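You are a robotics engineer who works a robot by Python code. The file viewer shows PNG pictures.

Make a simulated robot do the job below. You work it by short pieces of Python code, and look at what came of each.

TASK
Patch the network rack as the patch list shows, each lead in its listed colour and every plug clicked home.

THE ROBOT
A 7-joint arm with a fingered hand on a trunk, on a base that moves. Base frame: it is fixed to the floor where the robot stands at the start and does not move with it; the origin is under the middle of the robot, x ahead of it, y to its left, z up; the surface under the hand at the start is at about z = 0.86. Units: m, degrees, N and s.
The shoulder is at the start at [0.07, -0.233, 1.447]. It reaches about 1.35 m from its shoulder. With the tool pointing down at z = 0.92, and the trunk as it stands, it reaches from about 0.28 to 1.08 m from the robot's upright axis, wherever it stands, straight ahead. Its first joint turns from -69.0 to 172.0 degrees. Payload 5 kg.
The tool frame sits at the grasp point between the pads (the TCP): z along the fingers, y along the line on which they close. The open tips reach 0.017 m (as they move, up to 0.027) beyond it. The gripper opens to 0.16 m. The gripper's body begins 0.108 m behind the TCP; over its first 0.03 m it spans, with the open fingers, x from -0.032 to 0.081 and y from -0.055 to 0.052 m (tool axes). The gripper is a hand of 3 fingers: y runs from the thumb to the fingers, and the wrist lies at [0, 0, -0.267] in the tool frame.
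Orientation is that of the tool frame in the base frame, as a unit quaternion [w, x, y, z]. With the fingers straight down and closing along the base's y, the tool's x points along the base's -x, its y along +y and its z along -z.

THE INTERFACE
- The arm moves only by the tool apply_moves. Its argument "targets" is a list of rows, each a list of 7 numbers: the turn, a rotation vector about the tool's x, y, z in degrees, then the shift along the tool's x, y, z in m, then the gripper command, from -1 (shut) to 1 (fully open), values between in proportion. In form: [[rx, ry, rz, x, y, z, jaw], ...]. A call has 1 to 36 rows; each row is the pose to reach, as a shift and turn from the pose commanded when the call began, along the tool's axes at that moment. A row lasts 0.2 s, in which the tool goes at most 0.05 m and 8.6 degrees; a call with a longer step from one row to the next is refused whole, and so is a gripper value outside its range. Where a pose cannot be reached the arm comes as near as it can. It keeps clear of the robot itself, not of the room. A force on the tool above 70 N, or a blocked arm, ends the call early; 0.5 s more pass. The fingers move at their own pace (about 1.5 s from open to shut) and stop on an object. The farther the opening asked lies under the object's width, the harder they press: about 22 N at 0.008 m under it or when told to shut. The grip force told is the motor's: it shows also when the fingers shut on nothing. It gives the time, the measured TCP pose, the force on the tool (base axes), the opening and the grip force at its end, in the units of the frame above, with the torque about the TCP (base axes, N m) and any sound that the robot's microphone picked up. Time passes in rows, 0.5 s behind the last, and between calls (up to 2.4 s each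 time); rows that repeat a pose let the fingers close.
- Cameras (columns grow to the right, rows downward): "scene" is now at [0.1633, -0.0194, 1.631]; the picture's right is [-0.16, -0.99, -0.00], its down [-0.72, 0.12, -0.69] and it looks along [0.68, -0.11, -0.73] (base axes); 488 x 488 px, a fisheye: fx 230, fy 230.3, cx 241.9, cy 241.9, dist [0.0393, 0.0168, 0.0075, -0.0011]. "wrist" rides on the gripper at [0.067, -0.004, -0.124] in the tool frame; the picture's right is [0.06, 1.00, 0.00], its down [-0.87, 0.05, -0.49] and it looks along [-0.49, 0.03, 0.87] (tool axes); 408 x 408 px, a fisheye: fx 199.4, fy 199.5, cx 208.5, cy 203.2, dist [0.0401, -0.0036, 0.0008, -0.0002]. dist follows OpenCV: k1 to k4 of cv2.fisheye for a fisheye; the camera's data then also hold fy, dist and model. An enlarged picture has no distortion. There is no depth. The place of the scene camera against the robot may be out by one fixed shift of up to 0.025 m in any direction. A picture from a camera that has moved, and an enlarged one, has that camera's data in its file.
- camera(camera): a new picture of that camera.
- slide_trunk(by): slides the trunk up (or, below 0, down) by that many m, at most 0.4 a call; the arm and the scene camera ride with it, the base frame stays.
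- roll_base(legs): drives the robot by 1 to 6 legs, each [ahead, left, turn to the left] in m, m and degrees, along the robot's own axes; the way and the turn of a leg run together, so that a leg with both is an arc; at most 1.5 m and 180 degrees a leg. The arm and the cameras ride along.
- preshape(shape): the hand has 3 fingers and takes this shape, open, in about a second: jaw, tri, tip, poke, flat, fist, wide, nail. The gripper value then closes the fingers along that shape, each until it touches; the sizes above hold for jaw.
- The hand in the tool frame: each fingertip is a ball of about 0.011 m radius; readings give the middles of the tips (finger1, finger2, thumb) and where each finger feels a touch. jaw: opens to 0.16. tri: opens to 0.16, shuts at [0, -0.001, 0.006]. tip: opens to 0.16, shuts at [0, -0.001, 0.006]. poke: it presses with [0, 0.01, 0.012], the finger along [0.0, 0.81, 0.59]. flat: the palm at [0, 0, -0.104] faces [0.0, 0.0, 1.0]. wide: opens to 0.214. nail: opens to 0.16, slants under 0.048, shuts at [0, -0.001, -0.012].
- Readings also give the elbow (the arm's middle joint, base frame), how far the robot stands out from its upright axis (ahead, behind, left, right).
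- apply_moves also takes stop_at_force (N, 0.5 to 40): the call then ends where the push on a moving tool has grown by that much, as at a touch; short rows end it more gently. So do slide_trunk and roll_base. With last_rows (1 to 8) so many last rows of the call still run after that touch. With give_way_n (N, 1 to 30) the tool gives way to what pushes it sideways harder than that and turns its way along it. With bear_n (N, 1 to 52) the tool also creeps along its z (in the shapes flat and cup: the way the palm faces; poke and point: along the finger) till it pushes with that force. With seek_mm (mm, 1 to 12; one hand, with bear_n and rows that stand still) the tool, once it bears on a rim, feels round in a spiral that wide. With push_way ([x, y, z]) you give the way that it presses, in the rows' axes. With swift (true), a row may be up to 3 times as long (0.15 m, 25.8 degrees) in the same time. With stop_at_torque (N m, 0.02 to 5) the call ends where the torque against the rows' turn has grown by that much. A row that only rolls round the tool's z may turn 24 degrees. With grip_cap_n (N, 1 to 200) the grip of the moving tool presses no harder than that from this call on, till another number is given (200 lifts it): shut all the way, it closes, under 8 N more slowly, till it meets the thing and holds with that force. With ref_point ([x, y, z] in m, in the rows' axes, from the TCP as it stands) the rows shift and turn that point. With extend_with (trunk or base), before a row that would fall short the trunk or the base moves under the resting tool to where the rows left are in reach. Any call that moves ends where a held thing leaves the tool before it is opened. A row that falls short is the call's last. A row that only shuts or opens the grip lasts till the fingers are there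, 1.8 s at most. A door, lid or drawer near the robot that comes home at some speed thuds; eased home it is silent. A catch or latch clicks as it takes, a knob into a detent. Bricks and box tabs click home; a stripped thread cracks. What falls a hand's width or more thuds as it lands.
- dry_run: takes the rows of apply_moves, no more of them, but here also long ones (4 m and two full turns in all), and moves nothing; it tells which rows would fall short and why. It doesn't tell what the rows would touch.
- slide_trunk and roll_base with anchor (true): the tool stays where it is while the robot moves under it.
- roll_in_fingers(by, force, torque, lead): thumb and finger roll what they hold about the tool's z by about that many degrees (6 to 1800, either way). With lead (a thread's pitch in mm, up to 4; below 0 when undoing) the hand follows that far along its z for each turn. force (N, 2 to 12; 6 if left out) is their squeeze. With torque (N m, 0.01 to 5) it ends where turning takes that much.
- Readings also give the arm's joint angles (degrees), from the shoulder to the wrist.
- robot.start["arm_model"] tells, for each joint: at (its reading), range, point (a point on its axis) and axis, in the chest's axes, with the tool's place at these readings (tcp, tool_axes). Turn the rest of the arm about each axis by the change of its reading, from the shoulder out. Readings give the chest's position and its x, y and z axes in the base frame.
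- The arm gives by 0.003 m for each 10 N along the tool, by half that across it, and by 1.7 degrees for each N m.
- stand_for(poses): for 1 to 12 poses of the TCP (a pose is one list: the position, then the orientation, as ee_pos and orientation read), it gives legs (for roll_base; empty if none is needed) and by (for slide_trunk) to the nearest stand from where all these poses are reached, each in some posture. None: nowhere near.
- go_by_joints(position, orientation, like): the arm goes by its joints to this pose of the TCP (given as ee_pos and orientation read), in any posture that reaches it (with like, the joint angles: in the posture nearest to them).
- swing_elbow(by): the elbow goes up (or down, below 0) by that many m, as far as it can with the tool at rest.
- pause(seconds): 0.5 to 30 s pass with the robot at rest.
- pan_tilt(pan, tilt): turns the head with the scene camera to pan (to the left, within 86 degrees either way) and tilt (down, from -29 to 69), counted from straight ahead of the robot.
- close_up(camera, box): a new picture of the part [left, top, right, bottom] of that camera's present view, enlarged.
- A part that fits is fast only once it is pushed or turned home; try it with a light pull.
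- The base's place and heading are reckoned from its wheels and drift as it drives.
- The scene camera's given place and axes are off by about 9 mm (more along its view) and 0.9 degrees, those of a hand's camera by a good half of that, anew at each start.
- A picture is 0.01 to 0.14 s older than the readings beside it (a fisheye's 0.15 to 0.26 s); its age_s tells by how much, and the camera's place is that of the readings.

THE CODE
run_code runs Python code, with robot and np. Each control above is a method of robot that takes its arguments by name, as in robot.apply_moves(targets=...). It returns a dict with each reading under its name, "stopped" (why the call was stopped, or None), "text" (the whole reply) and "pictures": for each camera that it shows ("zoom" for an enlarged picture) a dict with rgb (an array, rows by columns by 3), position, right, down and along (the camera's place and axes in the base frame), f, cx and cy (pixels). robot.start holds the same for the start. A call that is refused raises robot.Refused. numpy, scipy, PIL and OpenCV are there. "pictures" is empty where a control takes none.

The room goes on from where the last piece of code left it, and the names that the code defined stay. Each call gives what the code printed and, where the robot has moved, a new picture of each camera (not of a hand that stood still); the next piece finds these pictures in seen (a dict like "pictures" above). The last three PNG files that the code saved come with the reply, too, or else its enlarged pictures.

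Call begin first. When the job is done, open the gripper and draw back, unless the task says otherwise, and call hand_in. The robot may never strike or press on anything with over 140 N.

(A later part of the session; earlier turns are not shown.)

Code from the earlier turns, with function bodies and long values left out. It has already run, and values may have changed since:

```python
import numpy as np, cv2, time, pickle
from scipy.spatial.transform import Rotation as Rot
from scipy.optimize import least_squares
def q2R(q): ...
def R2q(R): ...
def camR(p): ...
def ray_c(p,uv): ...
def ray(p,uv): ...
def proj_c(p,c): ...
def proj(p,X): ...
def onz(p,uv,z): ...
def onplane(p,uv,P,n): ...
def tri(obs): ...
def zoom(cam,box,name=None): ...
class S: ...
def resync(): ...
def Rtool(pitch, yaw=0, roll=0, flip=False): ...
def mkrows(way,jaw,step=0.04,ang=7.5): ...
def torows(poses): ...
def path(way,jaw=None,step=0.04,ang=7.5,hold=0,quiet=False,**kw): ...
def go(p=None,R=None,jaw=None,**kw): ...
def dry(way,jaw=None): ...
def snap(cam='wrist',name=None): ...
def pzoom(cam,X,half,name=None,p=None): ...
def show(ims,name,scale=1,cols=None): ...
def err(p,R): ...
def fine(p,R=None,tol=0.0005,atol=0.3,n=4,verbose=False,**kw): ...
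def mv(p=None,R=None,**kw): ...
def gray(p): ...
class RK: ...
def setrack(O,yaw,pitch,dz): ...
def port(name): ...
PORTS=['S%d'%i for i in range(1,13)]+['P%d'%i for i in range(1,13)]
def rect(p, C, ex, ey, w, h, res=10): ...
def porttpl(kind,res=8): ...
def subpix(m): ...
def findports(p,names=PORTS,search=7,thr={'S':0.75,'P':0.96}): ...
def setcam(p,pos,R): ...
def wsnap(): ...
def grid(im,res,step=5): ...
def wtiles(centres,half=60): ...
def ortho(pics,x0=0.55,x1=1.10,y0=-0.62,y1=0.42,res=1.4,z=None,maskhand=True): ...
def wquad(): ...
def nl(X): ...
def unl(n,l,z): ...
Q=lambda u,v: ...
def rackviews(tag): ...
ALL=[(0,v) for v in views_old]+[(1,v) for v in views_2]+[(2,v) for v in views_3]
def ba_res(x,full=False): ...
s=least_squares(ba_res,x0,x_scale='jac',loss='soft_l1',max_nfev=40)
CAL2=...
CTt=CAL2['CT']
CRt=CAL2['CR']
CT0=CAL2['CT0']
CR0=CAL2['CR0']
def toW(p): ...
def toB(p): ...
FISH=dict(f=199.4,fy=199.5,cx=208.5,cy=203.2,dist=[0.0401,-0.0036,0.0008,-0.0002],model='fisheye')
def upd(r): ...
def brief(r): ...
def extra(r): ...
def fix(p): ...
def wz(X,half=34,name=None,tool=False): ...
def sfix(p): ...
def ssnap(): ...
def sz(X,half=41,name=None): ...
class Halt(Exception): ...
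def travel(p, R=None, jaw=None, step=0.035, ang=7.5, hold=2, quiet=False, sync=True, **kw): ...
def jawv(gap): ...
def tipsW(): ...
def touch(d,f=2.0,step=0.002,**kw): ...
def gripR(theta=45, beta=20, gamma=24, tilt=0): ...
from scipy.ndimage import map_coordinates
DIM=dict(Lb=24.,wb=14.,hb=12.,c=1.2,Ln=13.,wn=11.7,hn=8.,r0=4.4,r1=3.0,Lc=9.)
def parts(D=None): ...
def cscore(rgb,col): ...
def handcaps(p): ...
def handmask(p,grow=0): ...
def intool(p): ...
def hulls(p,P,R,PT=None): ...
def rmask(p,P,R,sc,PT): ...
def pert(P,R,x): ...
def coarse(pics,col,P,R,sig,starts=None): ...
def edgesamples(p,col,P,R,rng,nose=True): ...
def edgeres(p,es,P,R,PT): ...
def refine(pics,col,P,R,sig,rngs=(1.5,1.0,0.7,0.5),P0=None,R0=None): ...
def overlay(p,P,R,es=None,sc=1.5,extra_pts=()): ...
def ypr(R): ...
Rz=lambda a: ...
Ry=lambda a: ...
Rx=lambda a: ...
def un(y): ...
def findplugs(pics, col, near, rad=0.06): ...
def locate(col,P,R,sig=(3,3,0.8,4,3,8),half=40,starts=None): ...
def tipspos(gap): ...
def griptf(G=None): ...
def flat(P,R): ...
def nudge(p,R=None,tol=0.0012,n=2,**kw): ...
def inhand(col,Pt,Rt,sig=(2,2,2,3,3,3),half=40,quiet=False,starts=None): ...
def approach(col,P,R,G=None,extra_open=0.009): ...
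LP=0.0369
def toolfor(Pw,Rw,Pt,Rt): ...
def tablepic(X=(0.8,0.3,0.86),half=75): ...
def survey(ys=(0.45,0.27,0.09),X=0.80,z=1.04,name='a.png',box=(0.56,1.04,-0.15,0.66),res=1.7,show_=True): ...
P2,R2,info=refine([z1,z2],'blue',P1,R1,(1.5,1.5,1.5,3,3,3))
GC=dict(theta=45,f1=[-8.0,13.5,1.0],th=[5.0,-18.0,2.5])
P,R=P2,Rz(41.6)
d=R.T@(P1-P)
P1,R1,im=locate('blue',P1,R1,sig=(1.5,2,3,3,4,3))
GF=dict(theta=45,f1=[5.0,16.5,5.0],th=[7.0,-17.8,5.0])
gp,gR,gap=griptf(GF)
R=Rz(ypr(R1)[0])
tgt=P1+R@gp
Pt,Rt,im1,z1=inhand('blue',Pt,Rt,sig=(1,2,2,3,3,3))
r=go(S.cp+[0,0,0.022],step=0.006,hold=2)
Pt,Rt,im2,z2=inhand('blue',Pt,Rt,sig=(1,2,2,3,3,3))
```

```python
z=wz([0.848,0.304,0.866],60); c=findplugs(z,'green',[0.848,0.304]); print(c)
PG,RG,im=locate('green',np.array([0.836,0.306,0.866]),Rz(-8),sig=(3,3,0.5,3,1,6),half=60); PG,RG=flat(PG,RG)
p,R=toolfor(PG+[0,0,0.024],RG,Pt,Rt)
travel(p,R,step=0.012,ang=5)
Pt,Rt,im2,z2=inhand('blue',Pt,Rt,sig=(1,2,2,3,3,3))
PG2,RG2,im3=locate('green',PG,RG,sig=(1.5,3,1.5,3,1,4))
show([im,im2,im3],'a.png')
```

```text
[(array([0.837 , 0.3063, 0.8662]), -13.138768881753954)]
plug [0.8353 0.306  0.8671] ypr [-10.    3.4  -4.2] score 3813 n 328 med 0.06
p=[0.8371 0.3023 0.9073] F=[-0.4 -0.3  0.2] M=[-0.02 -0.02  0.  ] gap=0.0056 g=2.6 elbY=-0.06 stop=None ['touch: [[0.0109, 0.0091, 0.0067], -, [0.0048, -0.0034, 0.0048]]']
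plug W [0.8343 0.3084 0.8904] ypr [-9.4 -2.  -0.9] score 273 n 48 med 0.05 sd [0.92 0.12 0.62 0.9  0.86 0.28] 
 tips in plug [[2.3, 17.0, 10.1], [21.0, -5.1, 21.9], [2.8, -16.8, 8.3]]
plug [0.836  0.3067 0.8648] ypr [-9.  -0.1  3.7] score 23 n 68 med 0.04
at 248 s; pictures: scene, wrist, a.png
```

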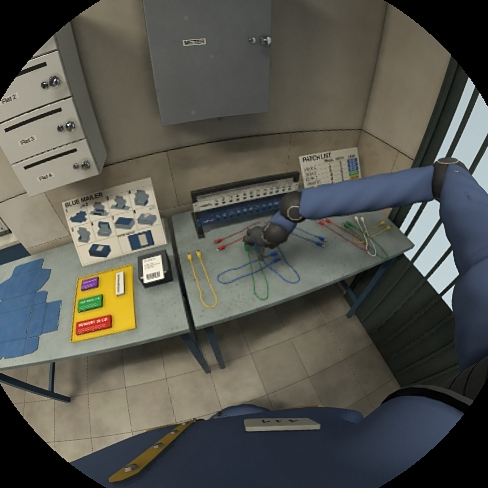

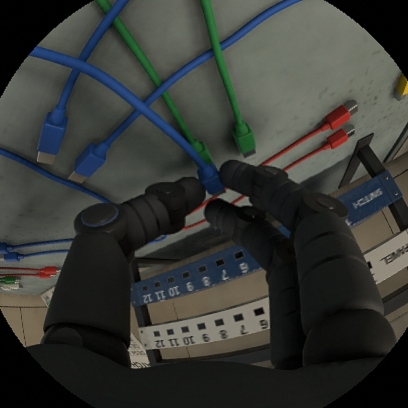

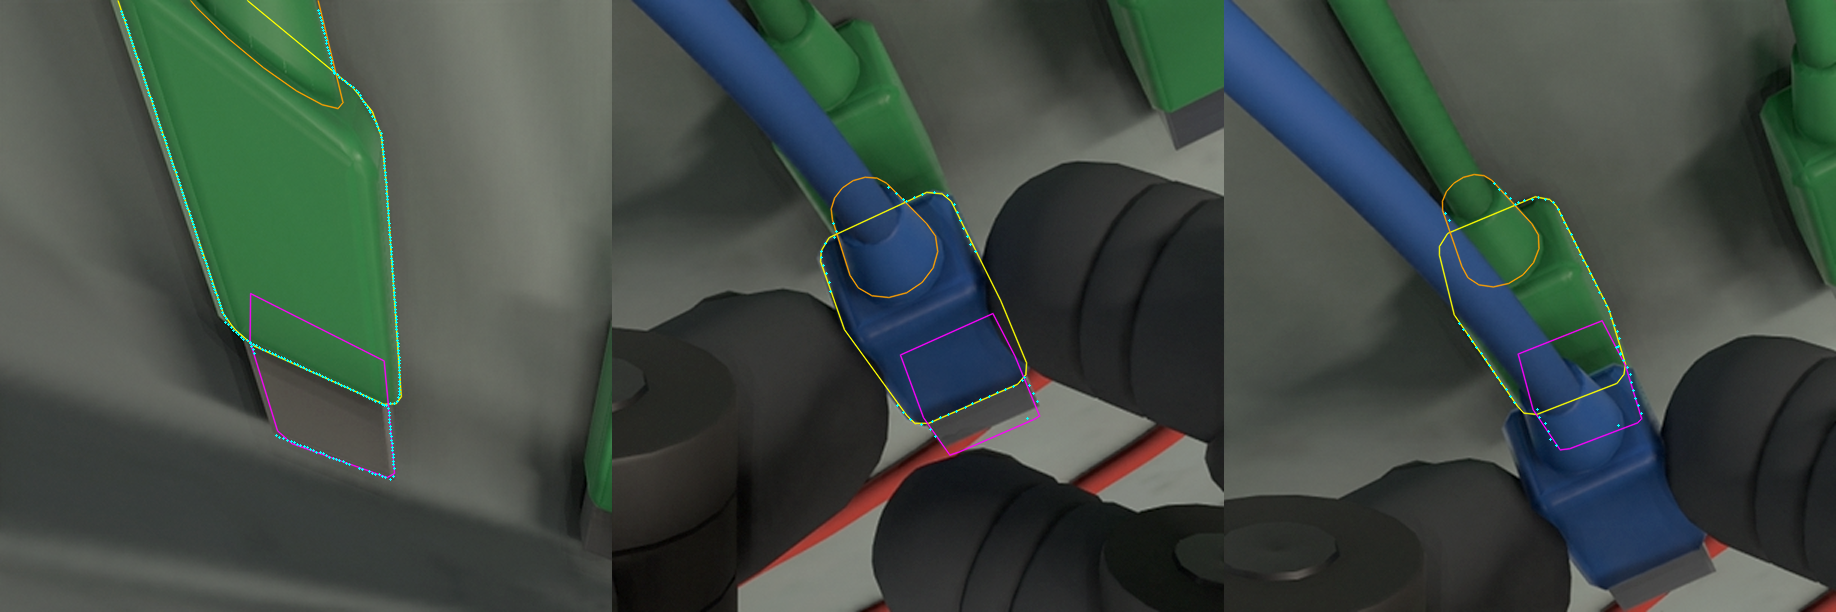

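```python
r=go(S.cp+[0.002,-0.0017,-0.009],step=0.003,hold=2)
for i in range(6):
    r=go(S.cp+[0,0,-0.0015],hold=2,quiet=True); print(S.p,S.F,r['finger_gap'],r['gripper_force'])
    if S.F[2]>1.0: break
Pt,Rt,im1,z1=inhand('blue',Pt,Rt,sig=(1,2,2,3,3,3))
Pw,Rw=S.p+S.R@Pt,S.R@Rt
r=go(jaw=jawv(0.013),hold=1); a=wz([0.005,0,0.01],45,tool=True)
r=go(S.cp+[0,0,-0.008],step=0.004,hold=2)
Pt,Rt=S.R.T@(Pw-S.p),S.R.T@Rw
Pt,Rt,im2,z2=inhand('blue',Pt,Rt,sig=(1,2,2,3,3,3))
show([im1,cv2.resize(a['rgb'],None,fx=1.5,fy=1.5),im2],'a.png')
```

```text
p=[0.839  0.3007 0.8995] F=[-0.4  0.1  0.1] M=[ 0.02 -0.    0.01] gap=0.0057 g=2.8 elbY=-0.06 stop=None ['touch: [[0.011, 0.0081, 0.0058], -, [0.0049, -0.0045, 0.0046]]']
[0.8401 0.2999 0.8974] [-0.1416 -0.2367 -0.23  ] 0.0057 2.8
[0.8405 0.3    0.8949] [-0.172   0.1701 -0.24  ] 0.0057 2.9
[0.8409 0.3005 0.8947] [ 0.1655  0.5237 -0.26  ] 0.0057 2.8
[0.8414 0.3014 0.8919] [-0.1331 -0.1928  0.55  ] 0.0057 2.6
[0.8396 0.3001 0.8899] [ 0.3046 -0.05    1.63  ] 0.0052 2.8
plug W [0.8369 0.3055 0.8746] ypr [-5.1 -5.7  3.7] score 264 n 43 med 0.10 sd [0.97 0.18 0.69 1.46 1.01 0.41] 
 tips in plug [[3.4, 16.2, 6.2], [21.6, -4.3, 19.4], [2.0, -15.3, 9.0]]
p=[0.8395 0.3002 0.8899] F=[ 0.2 -0.   0.6] M=[-0.01 -0.01 -0.02] gap=0.0141 g=0.1 elbY=-0.06 stop=None []
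p=[0.8399 0.3007 0.8854] F=[0.3 0.1 5.4] M=[ 0.03 -0.06  0.  ] gap=0.0135 g=0.0 elbY=-0.06 stop=None ['touch: [-, [-0.0088, 0.014, 0.0142], [0.0077, -0.02, 0.0185]]']
plug W [0.8374 0.3051 0.885 ] ypr [-3.  -0.8  4.7] score 100 n 17 med 0.12 sd [1.12 0.54 0.75 2.17 2.68 2.23] 
 tips in plug [[3.6, 17.8, -7.1], [23.9, 3.1, 9.0], [-1.5, -19.3, -7.4]]
at 257 s; pictures: scene, wrist, a.png
```

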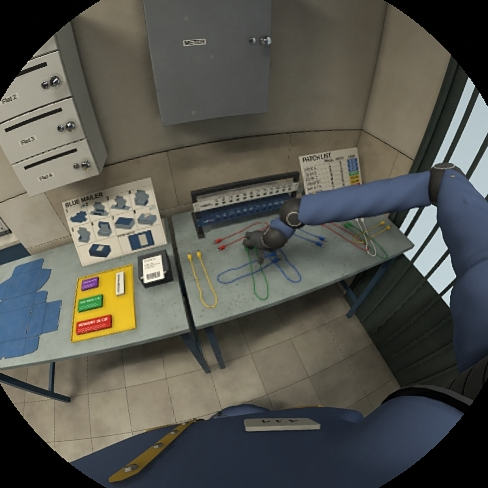

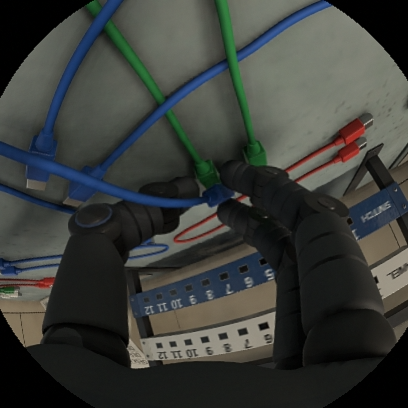

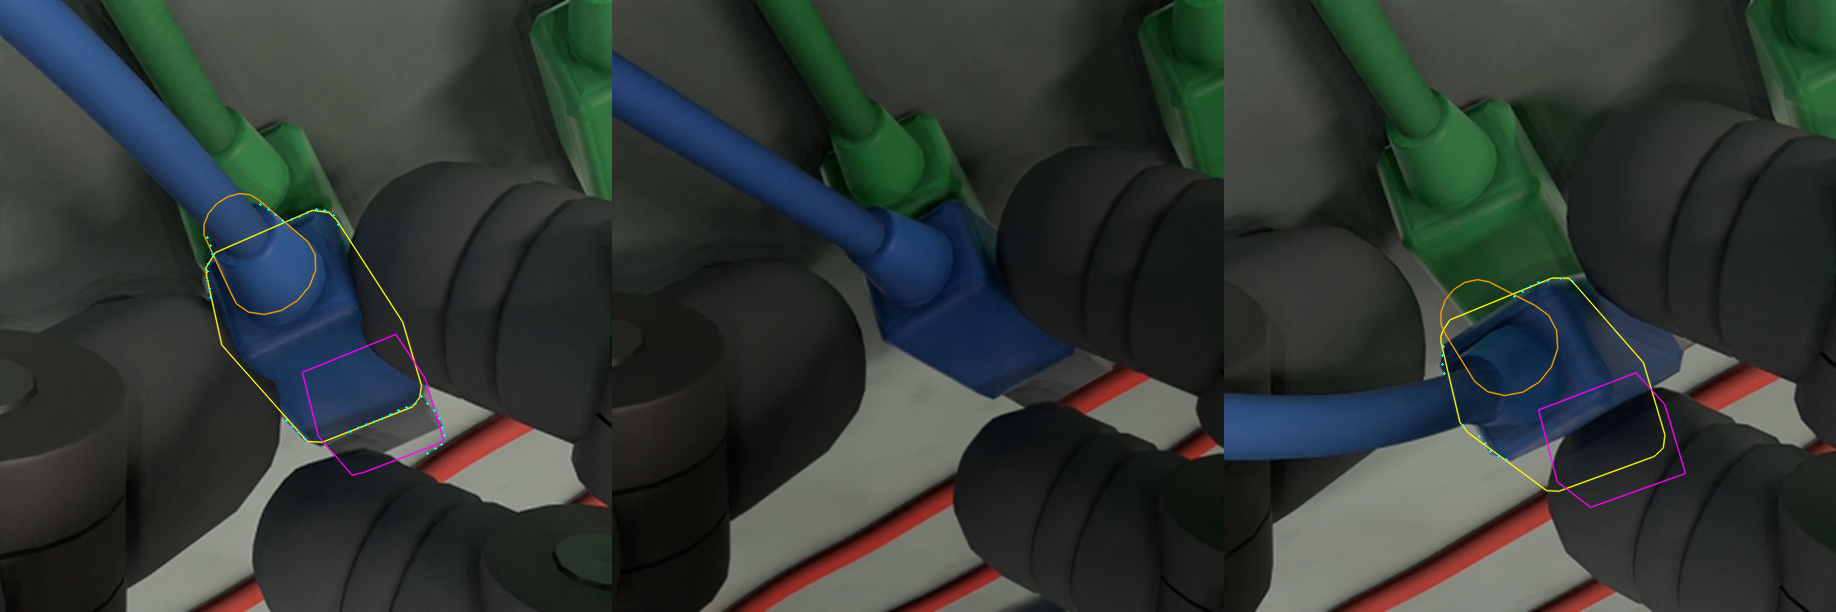

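```python
r=go(S.cp+[0,0,0.03],step=0.003,hold=2)
travel([0.86,0.30,0.98],Rtool(10),jaw=0.6)
z=wz([0.85,0.31,0.866],60); z2=wz([0.80,0.28,0.866],130)
show([z,z2],'a.png',1.5)
```

```text
p=[0.8397 0.3011 0.9125] F=[ 0.1  0.1 -0.1] M=[-0.01 -0.03  0.03] gap=0.0149 g=0.1 elbY=-0.06 stop=None []
p=[0.8616 0.2984 0.9803] F=[-0.3 -0.1  0.2] M=[ 0.02 -0.01  0.05] gap=0.1274 g=0.0 elbY=0.00 stop=None []
at 261 s; pictures: scene, wrist, a.png
```

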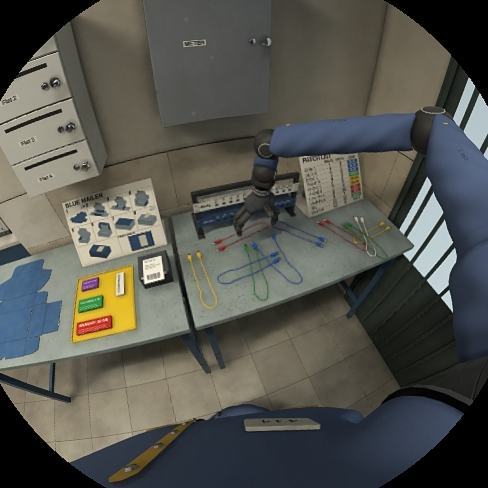

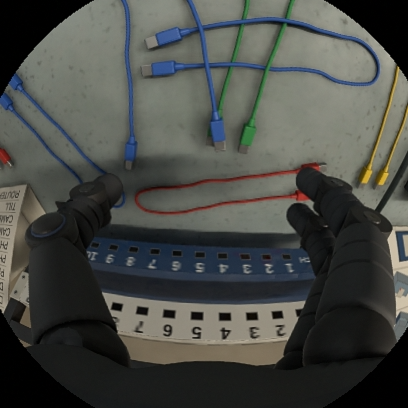

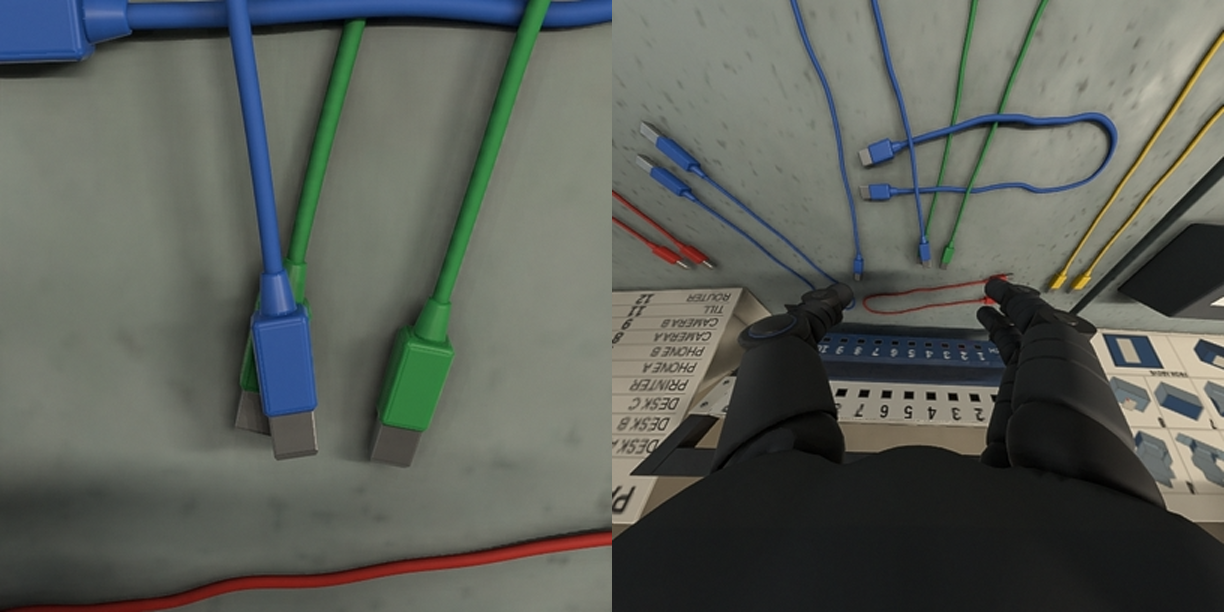

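```python
P,R,im=locate('blue',np.array([0.838,0.304,0.878]),Rz(12),sig=(4,3,0.6,3,1,8))
GC=dict(theta=55,f1=[-8.0,13.5,1.0],th=[5.0,-18.0,1.5])
gp,gR,gap=griptf(GC); R=Rz(ypr(R)[0]); print(gp+tipspos(gap)@gR.T)
travel(P+R@gp+[0,0,0.028],R@gR,jaw=jawv(0.04)); print(nudge(P+R@gp+[0,0,0.028],R@gR))
P1,R1,im1=locate('blue',P,R,sig=(1.5,2,2,3,2,3))
d=R.T@(P1-P); print(d); d[0]=0; P1=P+R@d
tgt=P1+R@gp
resync(); go(tgt+[0,0,0.014],R@gR,jaw=jawv(gap+0.010),hold=2,step=0.01)
r=go(tgt+[0,0,0.002],step=0.002,hold=2)
Pt,Rt=S.R.T@(P1-S.p),S.R.T@R1
Pt,Rt,im2,z=inhand('blue',Pt,Rt,sig=(1,2,2,3,3,3))
show([im,im1,im2],'a.png')
```

```text
plug [0.8363 0.3036 0.8788] ypr [12.2  0.6 -0.8] score 446 n 145 med 0.03
[[-0.0076  0.0137  0.0007]
 [ 0.0116  0.0076  0.023 ]
 [ 0.0046 -0.0182  0.0018]]
p=[0.8351 0.2978 0.9157] F=[0.5 0.2 0.3] M=[0.   0.02 0.01] gap=0.0426 g=2.8 elbY=-0.13 stop=None []
(array([ 0.0021, -0.0003,  0.0014]), array([-0.2748,  0.1183,  0.0236]))
plug [0.8313 0.3015 0.8784] ypr [12.9 -2.   0.7] score 264 n 92 med 0.05
[-0.0053 -0.001  -0.0005]
p=[0.8361 0.2986 0.9048] F=[ 0.  -0.   0.1] M=[-0.01 -0.01  0.02] gap=0.0195 g=0.1 elbY=-0.13 stop=None []
p=[0.8364 0.2988 0.8915] F=[0.1 0.  0. ] M=[-0.02  0.02 -0.02] gap=0.0175 g=0.0 elbY=-0.13 stop=None []
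plug W [0.8349 0.3044 0.8775] ypr [12.4 -4.5 -2.2] score 182 n 73 med 0.07 sd [0.74 0.16 0.23 0.79 0.38 0.3 ] 
 tips in plug [[-6.3, 17.5, 6.8], [15.2, 10.4, 27.3], [6.8, -25.3, 3.2]]
at 268 s; pictures: scene, wrist, a.png
```

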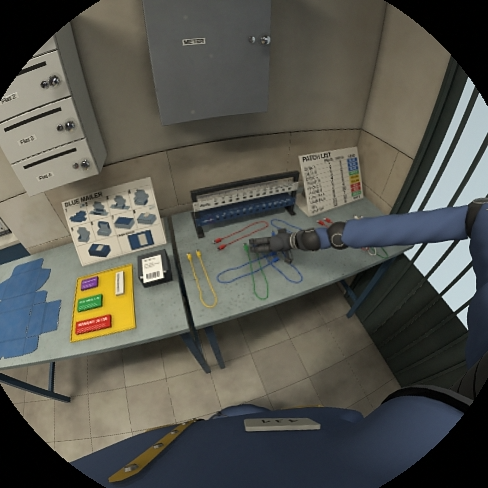

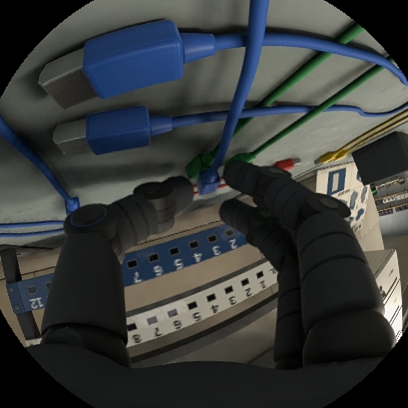

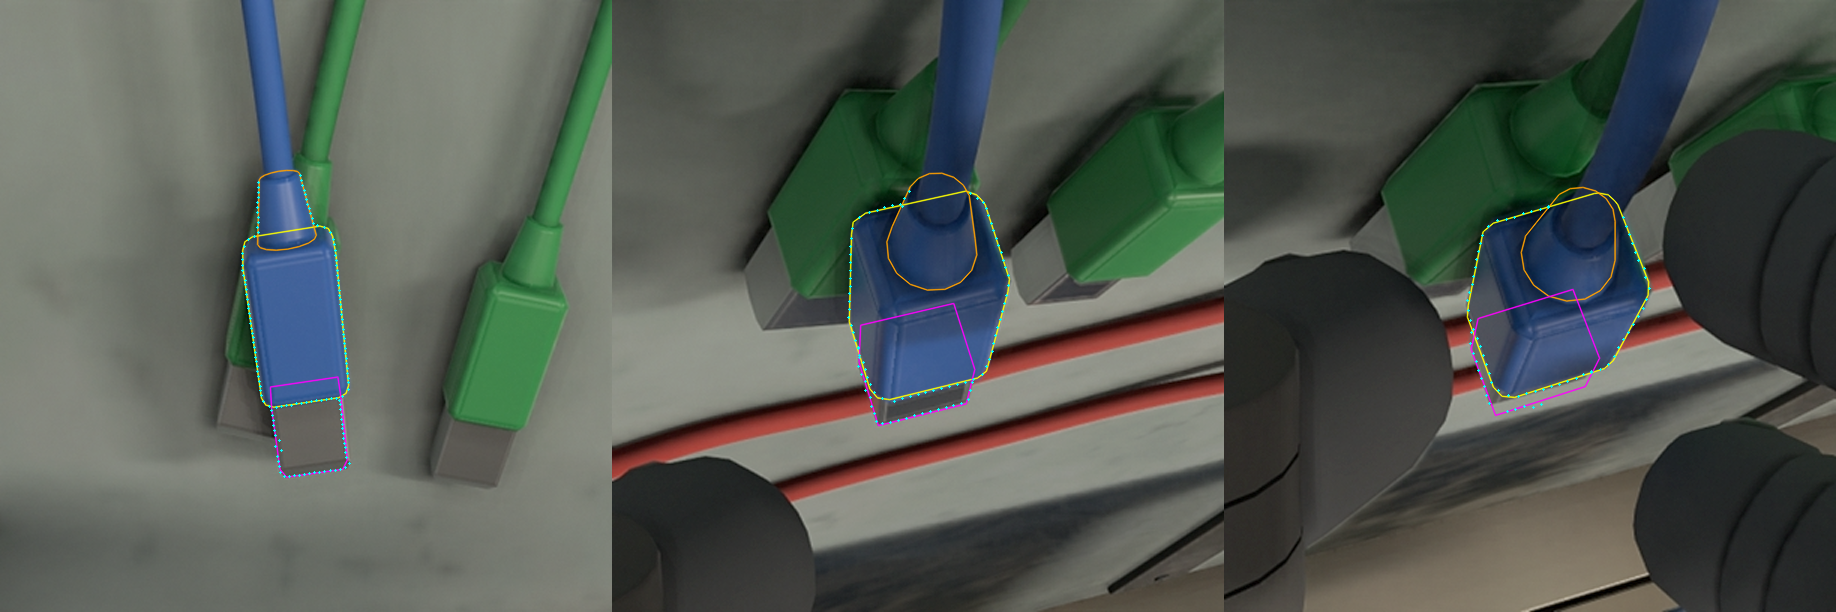

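```python
Pw,Rw=S.p+S.R@Pt,S.R@Rt
r=go(S.cp+Rw@[-0.001,0.0015,0]+[0,0,-0.003],step=0.002,hold=2)
Pt,Rt=S.R.T@(Pw-S.p),S.R.T@Rw
Pt,Rt,im0,z=inhand('blue',Pt,Rt,sig=(1,2,2,3,3,3))
r=go(jaw=jawv(0.001),hold=3,grip_cap_n=10); print(S.tips)
Pt,Rt,im1,z1=inhand('blue',Pt,Rt,sig=(1,2,2,3,3,3))
r=go(S.cp+[0,0,0.015],step=0.005,hold=2); print(S.tips)
Pt,Rt,im2,z2=inhand('blue',Pt,Rt,sig=(1,2,2,3,3,3))
show([im0,im1,im2],'a.png')
```

```text
p=[0.8365 0.2993 0.8891] F=[ 0.   0.1 -0.3] M=[-0.01  0.05 -0.02] gap=0.0175 g=0.0 elbY=-0.13 stop=None []
plug W [0.8358 0.3039 0.878 ] ypr [12.5 -3.8 -0.4] score 176 n 82 med 0.05 sd [0.67 0.17 0.2  0.7  0.3  0.28] 
 tips in plug [[-7.1, 19.0, 3.3], [14.2, 12.5, 24.3], [6.0, -23.9, 1.3]]
p=[0.8364 0.2993 0.8892] F=[-0.   0.   0.3] M=[0.03 0.03 0.01] gap=0.0014 g=10.3 elbY=-0.13 stop=None ['touch: [[0.0101, 0.0075, 0.009], [-0.009, 0.0019, 0.0155], [0.0034, -0.0038, 0.0079]]']
[[ 0.0148  0.0142  0.0083]
 [-0.0155  0.0046  0.0042]
 [ 0.0001 -0.0129  0.004 ]]
plug W [0.8346 0.3054 0.8791] ypr [11.  -5.9 -8.8] score 150 n 26 med 0.02 sd [1.49 0.54 0.46 1.28 0.79 1.15] 
 tips in plug [[-4.8, 12.2, 1.6], [15.2, -6.3, 18.5], [5.6, -17.1, 0.0]]
p=[0.8354 0.2995 0.9029] F=[-0.  -0.1 -0.5] M=[ 0.02 -0.02  0.03] gap=0.0014 g=9.8 elbY=-0.13 stop=None ['touch: [[0.0102, 0.008, 0.0089], [-0.0091, 0.001, 0.016], [0.0032, -0.0042, 0.0079]]']
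[[ 0.0148  0.0142  0.0083]
 [-0.0155  0.0046  0.0042]
 [ 0.0001 -0.0129  0.004 ]]
plug W [0.8334 0.3057 0.893 ] ypr [10.6 -4.9 -8.5] score 149 n 28 med 0.02 sd [1.36 0.64 0.37 1.11 0.64 1.15] 
 tips in plug [[-4.6, 11.9, 1.2], [15.1, -6.4, 18.6], [5.9, -17.3, -0.0]]
at 271 s; pictures: scene, wrist, a.png
```

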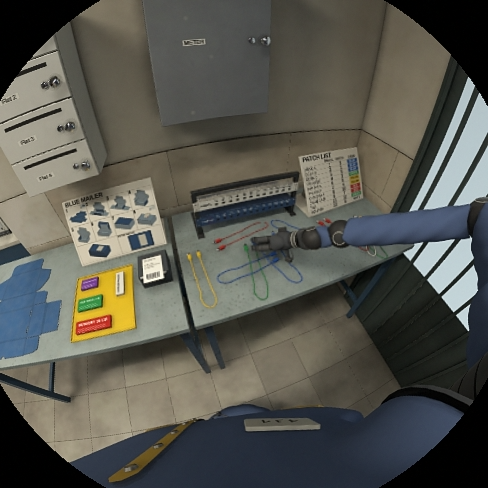

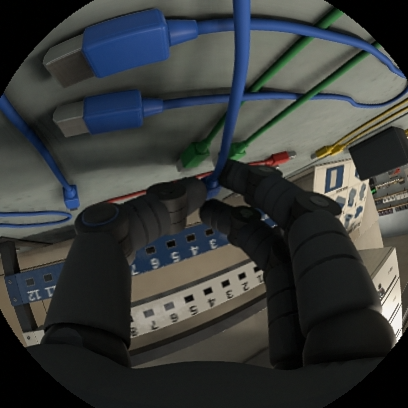

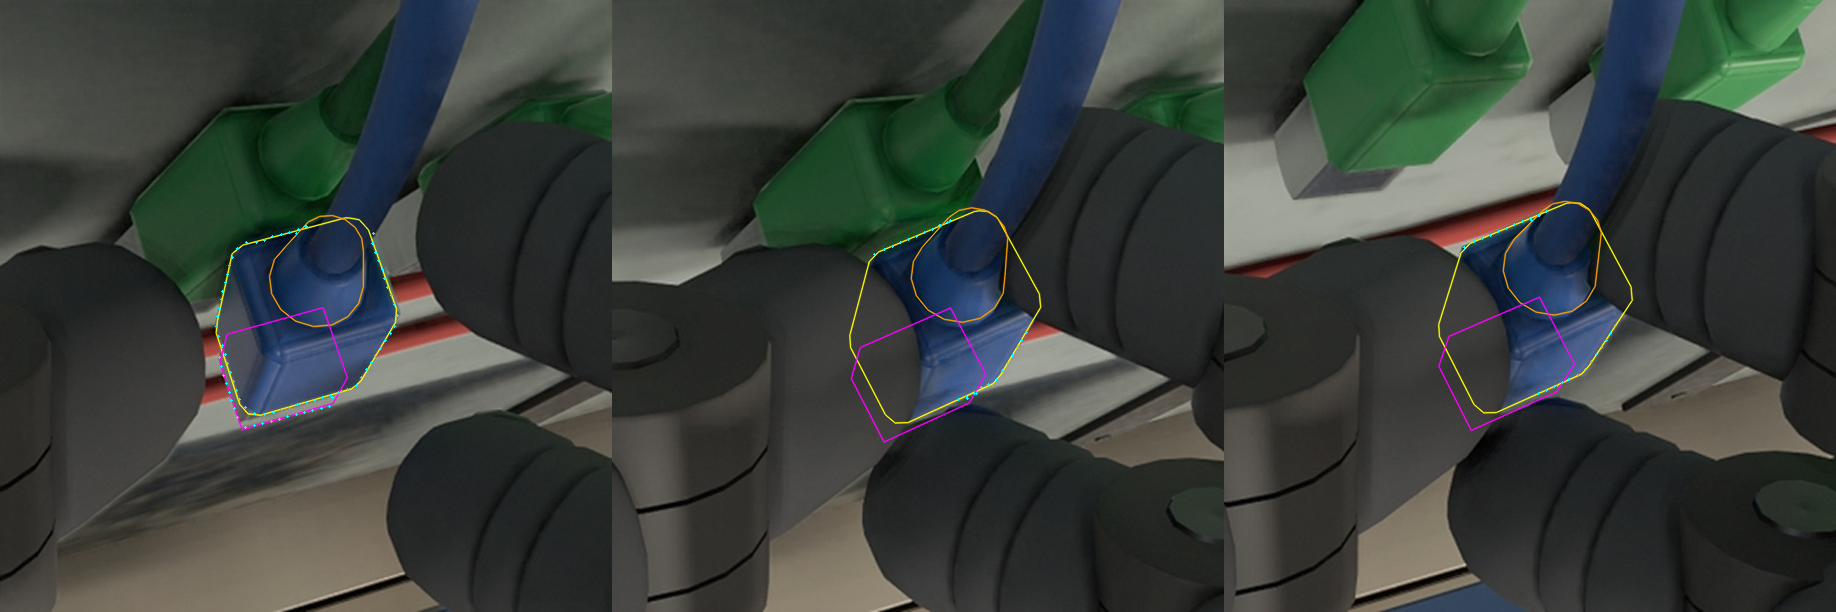

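```python
def big(z,c,half=120,sc=3.5,g=0.6):
    u,v=[int(t) for t in c]; im=z['rgb'][max(0,v-half):v+half,max(0,u-half):u+half].astype(float)/255
    im=np.clip(im*1.7,0,1)**g
    return cv2.resize((im*255).astype(np.uint8),None,fx=sc,fy=sc,interpolation=cv2.INTER_CUBIC)
zz=[wz(Pt+Rt@[0.01,0,0],26,tool=True) for i in range(4)]
print(zz[0]['f'])
zavg=dict(zz[0]); zavg['rgb']=np.mean([z['rgb'] for z in zz],0).astype(np.uint8)
show([big(zz[0],(204,204),170,2.4),big(zavg,(204,204),170,2.4)],'a.png')
```

```text
1522.0
at 271 s; pictures: a.png
```

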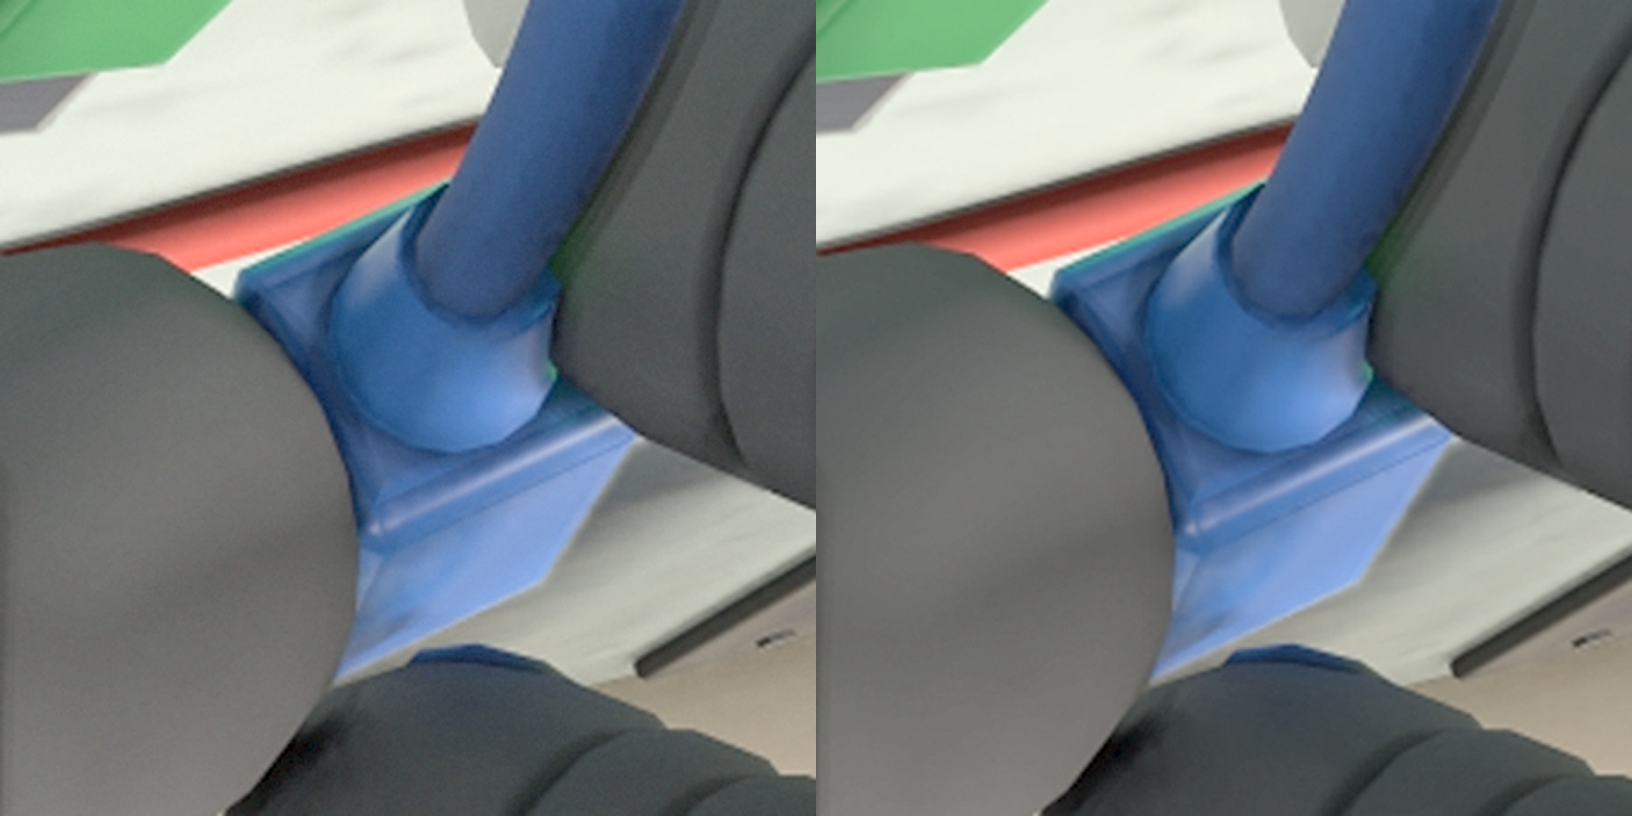

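```python
# number templates from the earlier views, in the rack's own frame
xba=s.x if hasattr(s,'x') and len(s.x)>100 else None
print(xba is not None)
patches={n:[] for n in PORTS}
for k,(st,v) in enumerate(ALL):
    setrack([xba[3*st],xba[3*st+1],xba[9]],xba[3*st+2],xba[10],xba[11])
    e=xba[18+6*k:24+6*k]; f=v['full']; Rc=camR(f); R2=Rc@CR0.T; p2=np.array(f['position'])-R2@CT0
    tR=Rot.from_rotvec(e[3:]).as_matrix()@Rot.from_matrix([R2,f['tR']]).mean().as_matrix(); tp=(p2+f['tp'])/2+e[:3]
    for z in v['zs']:
        q=setcam(z,tp+tR@CTt,tR@CRt); q.pop('tips',None)
        for n,o in findports(q,search=2).items():
            if o[1]<0.96: continue
            im,ok=rect(q,port(n)+RK.u*0.0185,-RK.l,-RK.u,28,22,5)
            if ok.all(): g=cv2.cvtColor(im,cv2.COLOR_RGB2GRAY).astype(np.float32); patches[n].append((g-g.mean())/g.std())
setrack([1.0,0.42,CAL2['S1'][2]],0,CAL2['pitch'],CAL2['dz'])
NT={n:np.median(p,0).astype(np.float32) for n,p in patches.items()}
print({n:len(p) for n,p in patches.items()})
pickle.dump(NT,open('nt.pkl','wb'))
show([np.repeat(np.clip(NT[n]*40+128,0,255).astype(np.uint8)[...,None],3,2) for n in PORTS],'a.png',0.8,12)
```

```text
True
{'S1': 9, 'S2': 9, 'S3': 17, 'S4': 15, 'S5': 25, 'S6': 16, 'S7': 13, 'S8': 13, 'S9': 10, 'S10': 7, 'S11': 4, 'S12': 6, 'P1': 6, 'P2': 14, 'P3': 18, 'P4': 22, 'P5': 23, 'P6': 21, 'P7': 25, 'P8': 27, 'P9': 19, 'P10': 15, 'P11': 9, 'P12': 3}
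at 271 s; pictures: a.png
```

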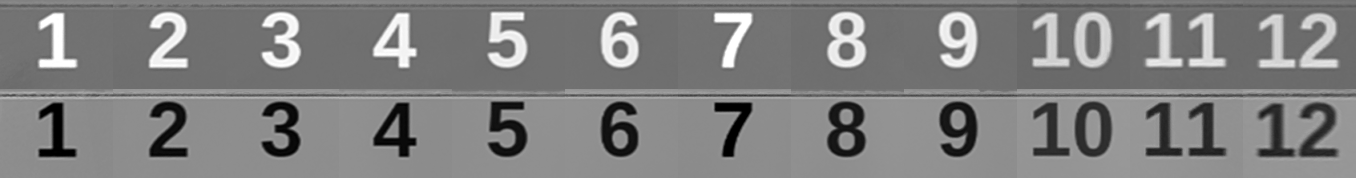

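```python
src=r'''
def finddigits(p,search=5,thr=0.9):
    out={}; res=5
    for n in PORTS:
        C=port(n)+RK.u*0.0185; c=(C-p['position'])@camR(p)
        if c[2]<0.03: continue
        uv=proj(p,C)
        if not(10<uv[0]<398 and 10<uv[1]<398): continue
        t=NT[n][12:-12] if int(n[1:])>9 else NT[n][12:-12,25:-25]
        im,ok=rect(p,C,-RK.l,-RK.u,(t.shape[1]-1)/res+2*search,(t.shape[0]-1)/res+2*search,res)
        g=cv2.cvtColor(im,cv2.COLOR_RGB2GRAY).astype(np.float32)
        m=cv2.matchTemplate(g,t,cv2.TM_CCOEFF_NORMED); i,j,s=subpix(m)
        if s<thr or not ok[int(j):int(j)+t.shape[0],int(i):int(i)+t.shape[1]].all(): continue
        dx=(i-(m.shape[1]-1)/2)/res/1000; dy=(j-(m.shape[0]-1)/2)/res/1000
        out[n]=(proj(p,C-RK.l*dx-RK.u*dy),s,C)
    return out
def register(quiet=False,nmax=4):
    # refines S.p, S.R from the ports and numbers in view
    cam=setcam(FISH,S.p+S.R@CTt,S.R@CRt); cam.update(tp=S.p,tR=S.R,tips=S.tips,rgb=np.zeros((408,408,3),np.uint8))
    hm=np.zeros((408,408),np.uint8)
    for a,b,r in handcaps(cam):
        for t in np.linspace(0,1,12):
            X=a+(b-a)*t; u,v=proj(cam,X); cv2.circle(hm,(int(u),int(v)),int(200*(r+0.003)/np.linalg.norm(X-cam['position'])),1,-1)
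    hm[340:]=1; hm[250:,:130]=1; hm[250:,275:]=1
    C=np.array([port(n)+RK.u*o for n in PORTS for o in (0,0.0185)]); uv=proj(cam,C); w=0.2/np.linalg.norm(C-cam['position'],axis=1)
    ok=np.array([np.hypot(u-208,v-203)<185 and not hm[int(v),int(u)] for u,v in uv]); uv=uv[ok]; w=w[ok]**2; obs=[]; S.regpics=[]
    for k in range(nmax):
        if not len(uv): break
        cand=[(u+du,v+dv) for u,v in uv for du in(-30,0,30) for dv in(-30,0,30)]
        sc=[(w*(np.abs(uv-c).max(1)<42)).sum()-1e-4*np.hypot(c[0]-208,c[1]-203) for c in cand]; c=np.clip(cand[int(np.argmax(sc))],60,348)
        z=fix(zoom('wrist',[c[0]-60,c[1]-60,c[0]+60,c[1]+60])); S.regpics.append(z)
        obs+=[(n,port(n),ray_c(z,o[0])) for n,o in findports(z,search=6,thr={'S':0.92,'P':0.975}).items()]
        obs+=[('#'+n,o[2],ray_c(z,o[0])) for n,o in finddigits(z,6).items()]
        keep=np.abs(uv-c).max(1)>=42; uv=uv[keep]; w=w[keep]
    if len(obs)<2: print('register: too few',[o[0] for o in obs]); return None
    X=np.array([o[1] for o in obs]); D=np.array([o[2] for o in obs])
    def f(y):
        R=Rot.from_rotvec(np.radians(y[3:]*0.15)).as_matrix()@S.R; p=S.p+y[:3]*0.002
        c=(X-p-R@CTt)@(R@CRt); c/=np.linalg.norm(c,axis=1)[:,None]
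        return np.r_[(c-D).ravel()/0.0004,y]
    o=least_squares(f,np.zeros(6),loss='soft_l1'); y=o.x; sd=np.sqrt(np.diag(np.linalg.inv(o.jac.T@o.jac)))[:3]*2
    S.p=S.p+y[:3]*0.002; S.R=Rot.from_rotvec(np.radians(y[3:]*0.15)).as_matrix()@S.R
    S.reg=dict(n=len(obs),d=y[:3]*2,sd=sd,rms=np.sqrt(np.mean(o.fun[:-6]**2)))
    if not quiet: print('reg n=%d shift'%len(obs),np.round(y[:3]*2,1),'rot',np.round(y[3:]*.15,2),'sd',np.round(sd,2),'rms %.1f'%S.reg['rms'])
    return S.reg
def ringpts(x,r,n=24): t=np.arange(n)*2*np.pi/n; return np.c_[np.full(n,x),r*np.cos(t),r*np.sin(t)]/1000
def inner_samples(p,P,R,rng):
    # the cone's base circle and end circle, seen from behind
    img=cv2.GaussianBlur(p['rgb'].astype(np.float32),(0,0),1.0); hm=handmask(p); out=[]; n=img.shape[0]
    ppm=p['f']/np.linalg.norm(P-p['position'])/1000; L=max(3,int(rng*ppm))
    if (R.T@(p['position']-P))[0]>-0.02: return out
    base=ringpts(0,DIM['r0']); end=ringpts(-DIM['Lc'],DIM['r1']); ub=proj(p,P+base@R.T); ue=proj(p,P+end@R.T)
    cb=ub.mean(0); ce=ue.mean(0); hull=cv2.convexHull(np.r_[ub,ue].astype(np.float32)); d=ce-cb; d/=np.linalg.norm(d)+1e-9
    for V,U,c,wt in((base,ub,cb,1.0),):
        for k in range(len(V)):
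            q=U[k]; tg=U[(k+1)%len(V)]-U[k-1]; nr=np.array([tg[1],-tg[0]])/np.linalg.norm(tg); nr*=np.sign(nr@(q-c))
            if nr@d>0.15 or q.min()<L+2 or q.max()>n-L-3 or hm[int(q[1]),int(q[0])]: continue
            s=np.arange(-L,L+1.); pts=q+s[:,None]*nr; co=[pts[:,1],pts[:,0]]
            g=np.linalg.norm(np.gradient(np.stack([map_coordinates(img[...,c_],co,order=1) for c_ in range(3)],1),axis=0),axis=1)
            b=(g*np.exp(-.5*(s/L/0.9)**2)).argmax()
            if b in(0,len(s)-1) or g[b]<1.0: continue
            den=g[b-1]-2*g[b]+g[b+1]; off=s[b]+(np.clip(.5*(g[b-1]-g[b+1])/den,-.5,.5) if den<0 else 0)
            out.append((3,k,k,0,q+nr*off,nr,min(1,g[b]/3)*wt,ppm))
    return out
_parts=parts if 'parts0' not in globals() else parts0
parts0=_parts
def parts4(): return parts0()+[ringpts(0,DIM['r0'])]
def refine(pics,col,P,R,sig,rngs=(1.5,1.0,0.7,0.5),prior=None):
    sig=np.array(sig,float); free=np.where(sig>0)[0]; PT=parts4(); y=np.zeros(len(free))
    def pose(y):
        x=np.zeros(6); x[free]=y*sig[free]; return pert(P,R,x)
    for it,rg in enumerate(rngs):
        ES=[edgesamples(p,col,*pose(y),rg,nose=it>0)+(inner_samples(p,*pose(y),rg) if it>0 else []) for p in pics]
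        pf=(lambda y: prior(*pose(y))) if prior else (lambda y: np.zeros(0))
        def f(y):
            r=np.concatenate([edgeres(p,es,*pose(y),PT)/0.15 for p,es in zip(pics,ES)])
            return np.concatenate([np.sign(r)*np.sqrt(np.log1p(r*r))*0.7,pf(y),y])
        o=least_squares(f,y,diff_step=None); y=o.x
    r=np.concatenate([edgeres(p,es,*pose(y),PT) for p,es in zip(pics,ES)]); sd=np.zeros(6); sd[free]=np.sqrt(np.diag(np.linalg.inv(o.jac.T@o.jac+np.eye(len(y))*1e-3)))*sig[free]
    return pose(y)+(dict(n=len(r),med=float(np.median(np.abs(r))) if len(r) else 9,sd=np.round(sd,2),ES=ES),)
def inhand(col,Pt,Rt,sig=(1,2,2,3,3,3),half=30,quiet=False,starts=None,docoarse=True,dsig=0.7):
    z=wz(Pt+Rt@[0.010,0,0],half,tool=True); q=intool(z); P1,R1,sc=Pt,Rt,0
    if docoarse: P1,R1,sc=coarse([q],col,Pt,Rt,sig,starts)
    v=(Pt-CTt)/np.linalg.norm(Pt-CTt)
    P2,R2,info=refine([q],col,P1,R1,(3,1.5,1.5,3,3,3),prior=lambda P,R: np.array([(P-Pt)@v*1000/dsig]))
    if not quiet: print('plug W',S.p+S.R@P2,'ypr',ypr(S.R@R2),'score %.0f n %d med %.2f'%(sc,info['n'],info['med']),'sd',info['sd'],'\n tips in plug',np.round((S.tips-P2)@R2*1000,1).tolist())
    return P2,R2,overlay(q,P2,R2,info['ES'][0]),z
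def overlay(p,P,R,es=None,sc=1.5,extra_pts=()):
    im=cv2.resize(p['rgb'],None,fx=sc,fy=sc,interpolation=cv2.INTER_CUBIC); im=(np.clip(im/255.*1.25,0,1)**0.7*255).astype(np.uint8)
    for (uv,idx),c in zip(hulls(p,P,R),[(255,255,0),(255,160,0),(255,0,255)]):
        cv2.polylines(im,[np.round(((uv[idx]+.5)*sc-.5)*16).astype(np.int32)],True,c,1,cv2.LINE_AA,4)
    for u in proj(p,P+ringpts(-DIM['Lc'],DIM['r1'],16)@R.T): cv2.circle(im,tuple(np.round((u+.5)*sc-.5).astype(int)),1,(255,160,0),-1)
    for e in es or []: cv2.circle(im,tuple(np.round((e[4]+.5)*sc-.5).astype(int)),1,(0,255,255),-1)
    for X in extra_pts: cv2.drawMarker(im,tuple(np.round((proj(p,X)+.5)*sc-.5).astype(int)),(255,0,0),cv2.MARKER_CROSS,12,1)
    return im
def noseerr(name,Pt,Rt):
    return (S.p+S.R@(Pt+Rt@[LP,0,0])-port(name))*1000
'''
open('h16.py','w').write(src); exec(src)
Pt,Rt,im0,z=inhand('blue',Pt,Rt,dsig=2)
travel(S.p+[0,0,0.04],step=0.015,quiet=True)
p,R=toolfor(port('S1')+[-LP-0.04,0,0.0],np.eye(3),Pt,Rt)
travel(p,R,step=0.015,ang=4)
register()
Pt,Rt,im1,z1=inhand('blue',Pt,Rt); print(noseerr('S1',Pt,Rt))
show([im0,im1],'a.png')
```

```text
plug W [0.8331 0.3054 0.8931] ypr [10.7 -4.9 -8.7] score 153 n 40 med 0.02 sd [1.02 0.4  0.28 1.27 0.46 0.76] 
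 tips in plug [[-4.3, 12.2, 1.2], [15.4, -6.3, 18.5], [6.2, -17.1, -0.2]]
p=[0.9254 0.4124 0.9384] F=[-0.2 -0.   0.1] M=[ 0.01 -0.04 -0.01] gap=0.0015 g=9.9 elbY=-0.06 stop=None ['touch: [[0.0098, 0.008, 0.008], [-0.0087, 0.001, 0.0159], [0.0029, -0.0041, 0.0083]]']
reg n=21 shift [ 0.9  0.6 -1.5] rot [-0.17 -0.04 -0.04] sd [0.26 0.22 0.2 ] rms 1.2
plug W [0.9247 0.4203 0.9286] ypr [ 1.5  0.3 -0.8] score 166 n 41 med 0.03 sd [0.56 0.23 0.19 1.14 0.34 0.76] 
 tips in plug [[-4.6, 11.9, 1.4], [14.9, -7.8, 18.5], [5.4, -16.9, -0.5]]
[-38.4107   1.242   -0.1872]
at 276 s; pictures: scene, wrist, a.png
```

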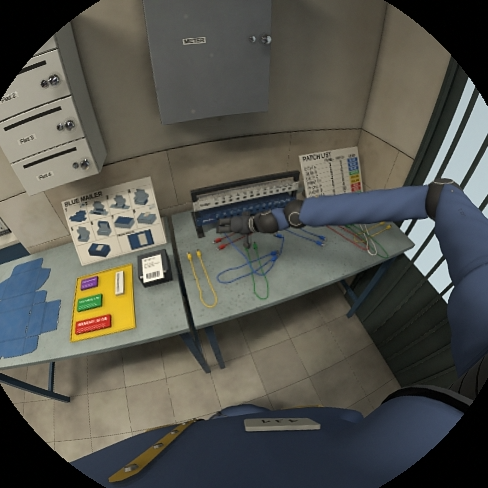

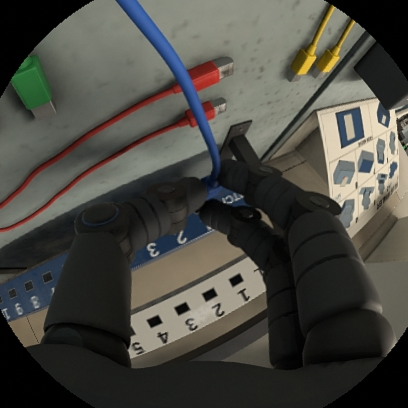

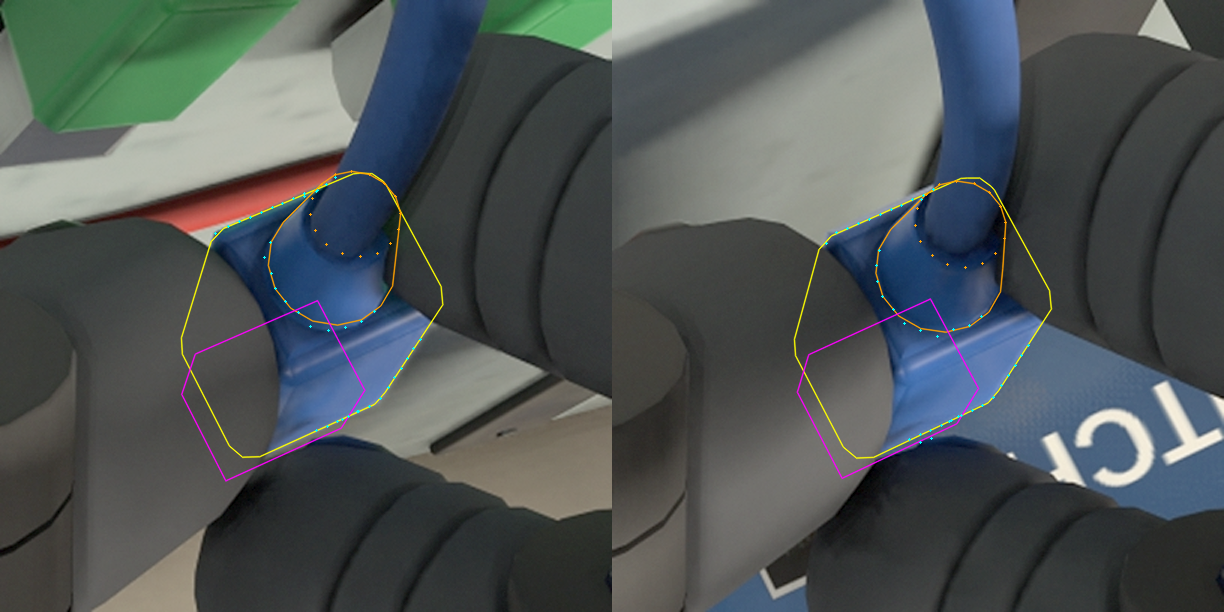

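```python
src=r'''
def align(name,col,x=-0.004,n=4,tol=0.35,off=(0,0),Rw=np.eye(3)):
    for i in range(n):
        register(quiet=True); S.Pt,S.Rt,S.im,S.z=inhand(col,S.Pt,S.Rt,quiet=True,docoarse=(i==0))
        e=noseerr(name,S.Pt,S.Rt)-np.array([x*1000,off[0],off[1]]); a=ypr(Rw.T@S.R@S.Rt); print(' align',np.round(e,2),a,'n',S.reg['n'],'sd',np.round(S.reg['sd'],2))
        if np.abs(e[1:]).max()<tol and abs(e[0])<1.5 and np.abs(a).max()<1.5: break
        if i==n-1: break
        Rn=Rw if np.abs(a).max()>=1.2 else S.R@S.Rt
        p,R=toolfor(port(name)+[x,off[0]/1000,off[1]/1000]-Rn@[LP,0,0],Rn,S.Pt,S.Rt)
        resync(); r=go(p,R,step=0.008,ang=3,hold=2,quiet=True)
        if r['stopped']: raise Halt(r['stopped'])
    resync(); return e
def feed(name,dist,step=0.001,fmax=3.0):
    x0=S.cp[0]
    while S.cp[0]<x0+dist-1e-5:
        r=go(S.cp+[step,0,0],hold=2,quiet=True); print('  +%.1f nose'%((S.cp[0]-x0)*1000),np.round(noseerr(name,S.Pt,S.Rt),1),'F',np.round(S.F,1),'g',r['gripper_force'],[l for l in extra(r) if not l.startswith('touch')])
        if r['stopped'] or np.linalg.norm(S.F)>fmax: return False
    return True
'''
open('h17.py','w').write(src); exec(src)
S.Pt,S.Rt=Pt,Rt
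align('S1','blue',x=-0.012,n=2); align('S1','blue'); im0=S.im
feed('S1',0.011)
register(); S.Pt,S.Rt,im1,z=inhand('blue',S.Pt,S.Rt); print(noseerr('S1',S.Pt,S.Rt))
show([im0,im1,sz(port('S1'),41)],'a.png')
```

```text
align [-25.96   1.56  -0.39] [ 1.7  0.3 -1. ] n 18 sd [0.27 0.18 0.24]
 align [ 0.06 -0.18 -0.97] [-0.1  0.4  0.4] n 10 sd [0.27 0.18 0.16]
 align [-7.76 -0.26 -1.02] [-0.1  0.3  0.3] n 11 sd [0.29 0.15 0.18]
 align [-1.33 -1.23  0.9 ] [ 0.1 -0.   0.2] n 8 sd [0.35 0.21 0.18]
 align [ 0.4  -0.19 -0.49] [0.1 0.2 0.4] n 9 sd [0.28 0.17 0.15]
 align [0.05 1.36 1.38] [0.1 0.3 0.4] n 8 sd [0.4  0.19 0.2 ]
  +1.0 nose [-2.8  1.3  0.9] F [ 0.5  0.2 -0.1] g 10.3 []
  +2.0 nose [-3.7  1.   0.7] F [ 0.  -0.  -0.3] g 9.5 []
  +3.0 nose [-2.2  0.3  1.8] F [-1.7  0.1 -0. ] g 9.4 []
  +4.0 nose [-1.6  0.   2. ] F [-5.5 -0.5  0.2] g 9.6 []
reg n=8 shift [ 0.9  0.5 -0.5] rot [ 0.01 -0.13 -0.04] sd [0.37 0.18 0.18] rms 0.8
plug W [0.9626 0.4202 0.9302] ypr [ 1.7 -0.1  0.6] score 161 n 41 med 0.03 sd [0.56 0.21 0.19 1.17 0.29 0.72] 
 tips in plug [[-4.3, 12.1, 1.6], [14.7, -8.3, 18.7], [4.8, -17.0, -0.3]]
[-0.5278  1.2911  1.7179]
at 283 s; pictures: scene, wrist, a.png
```

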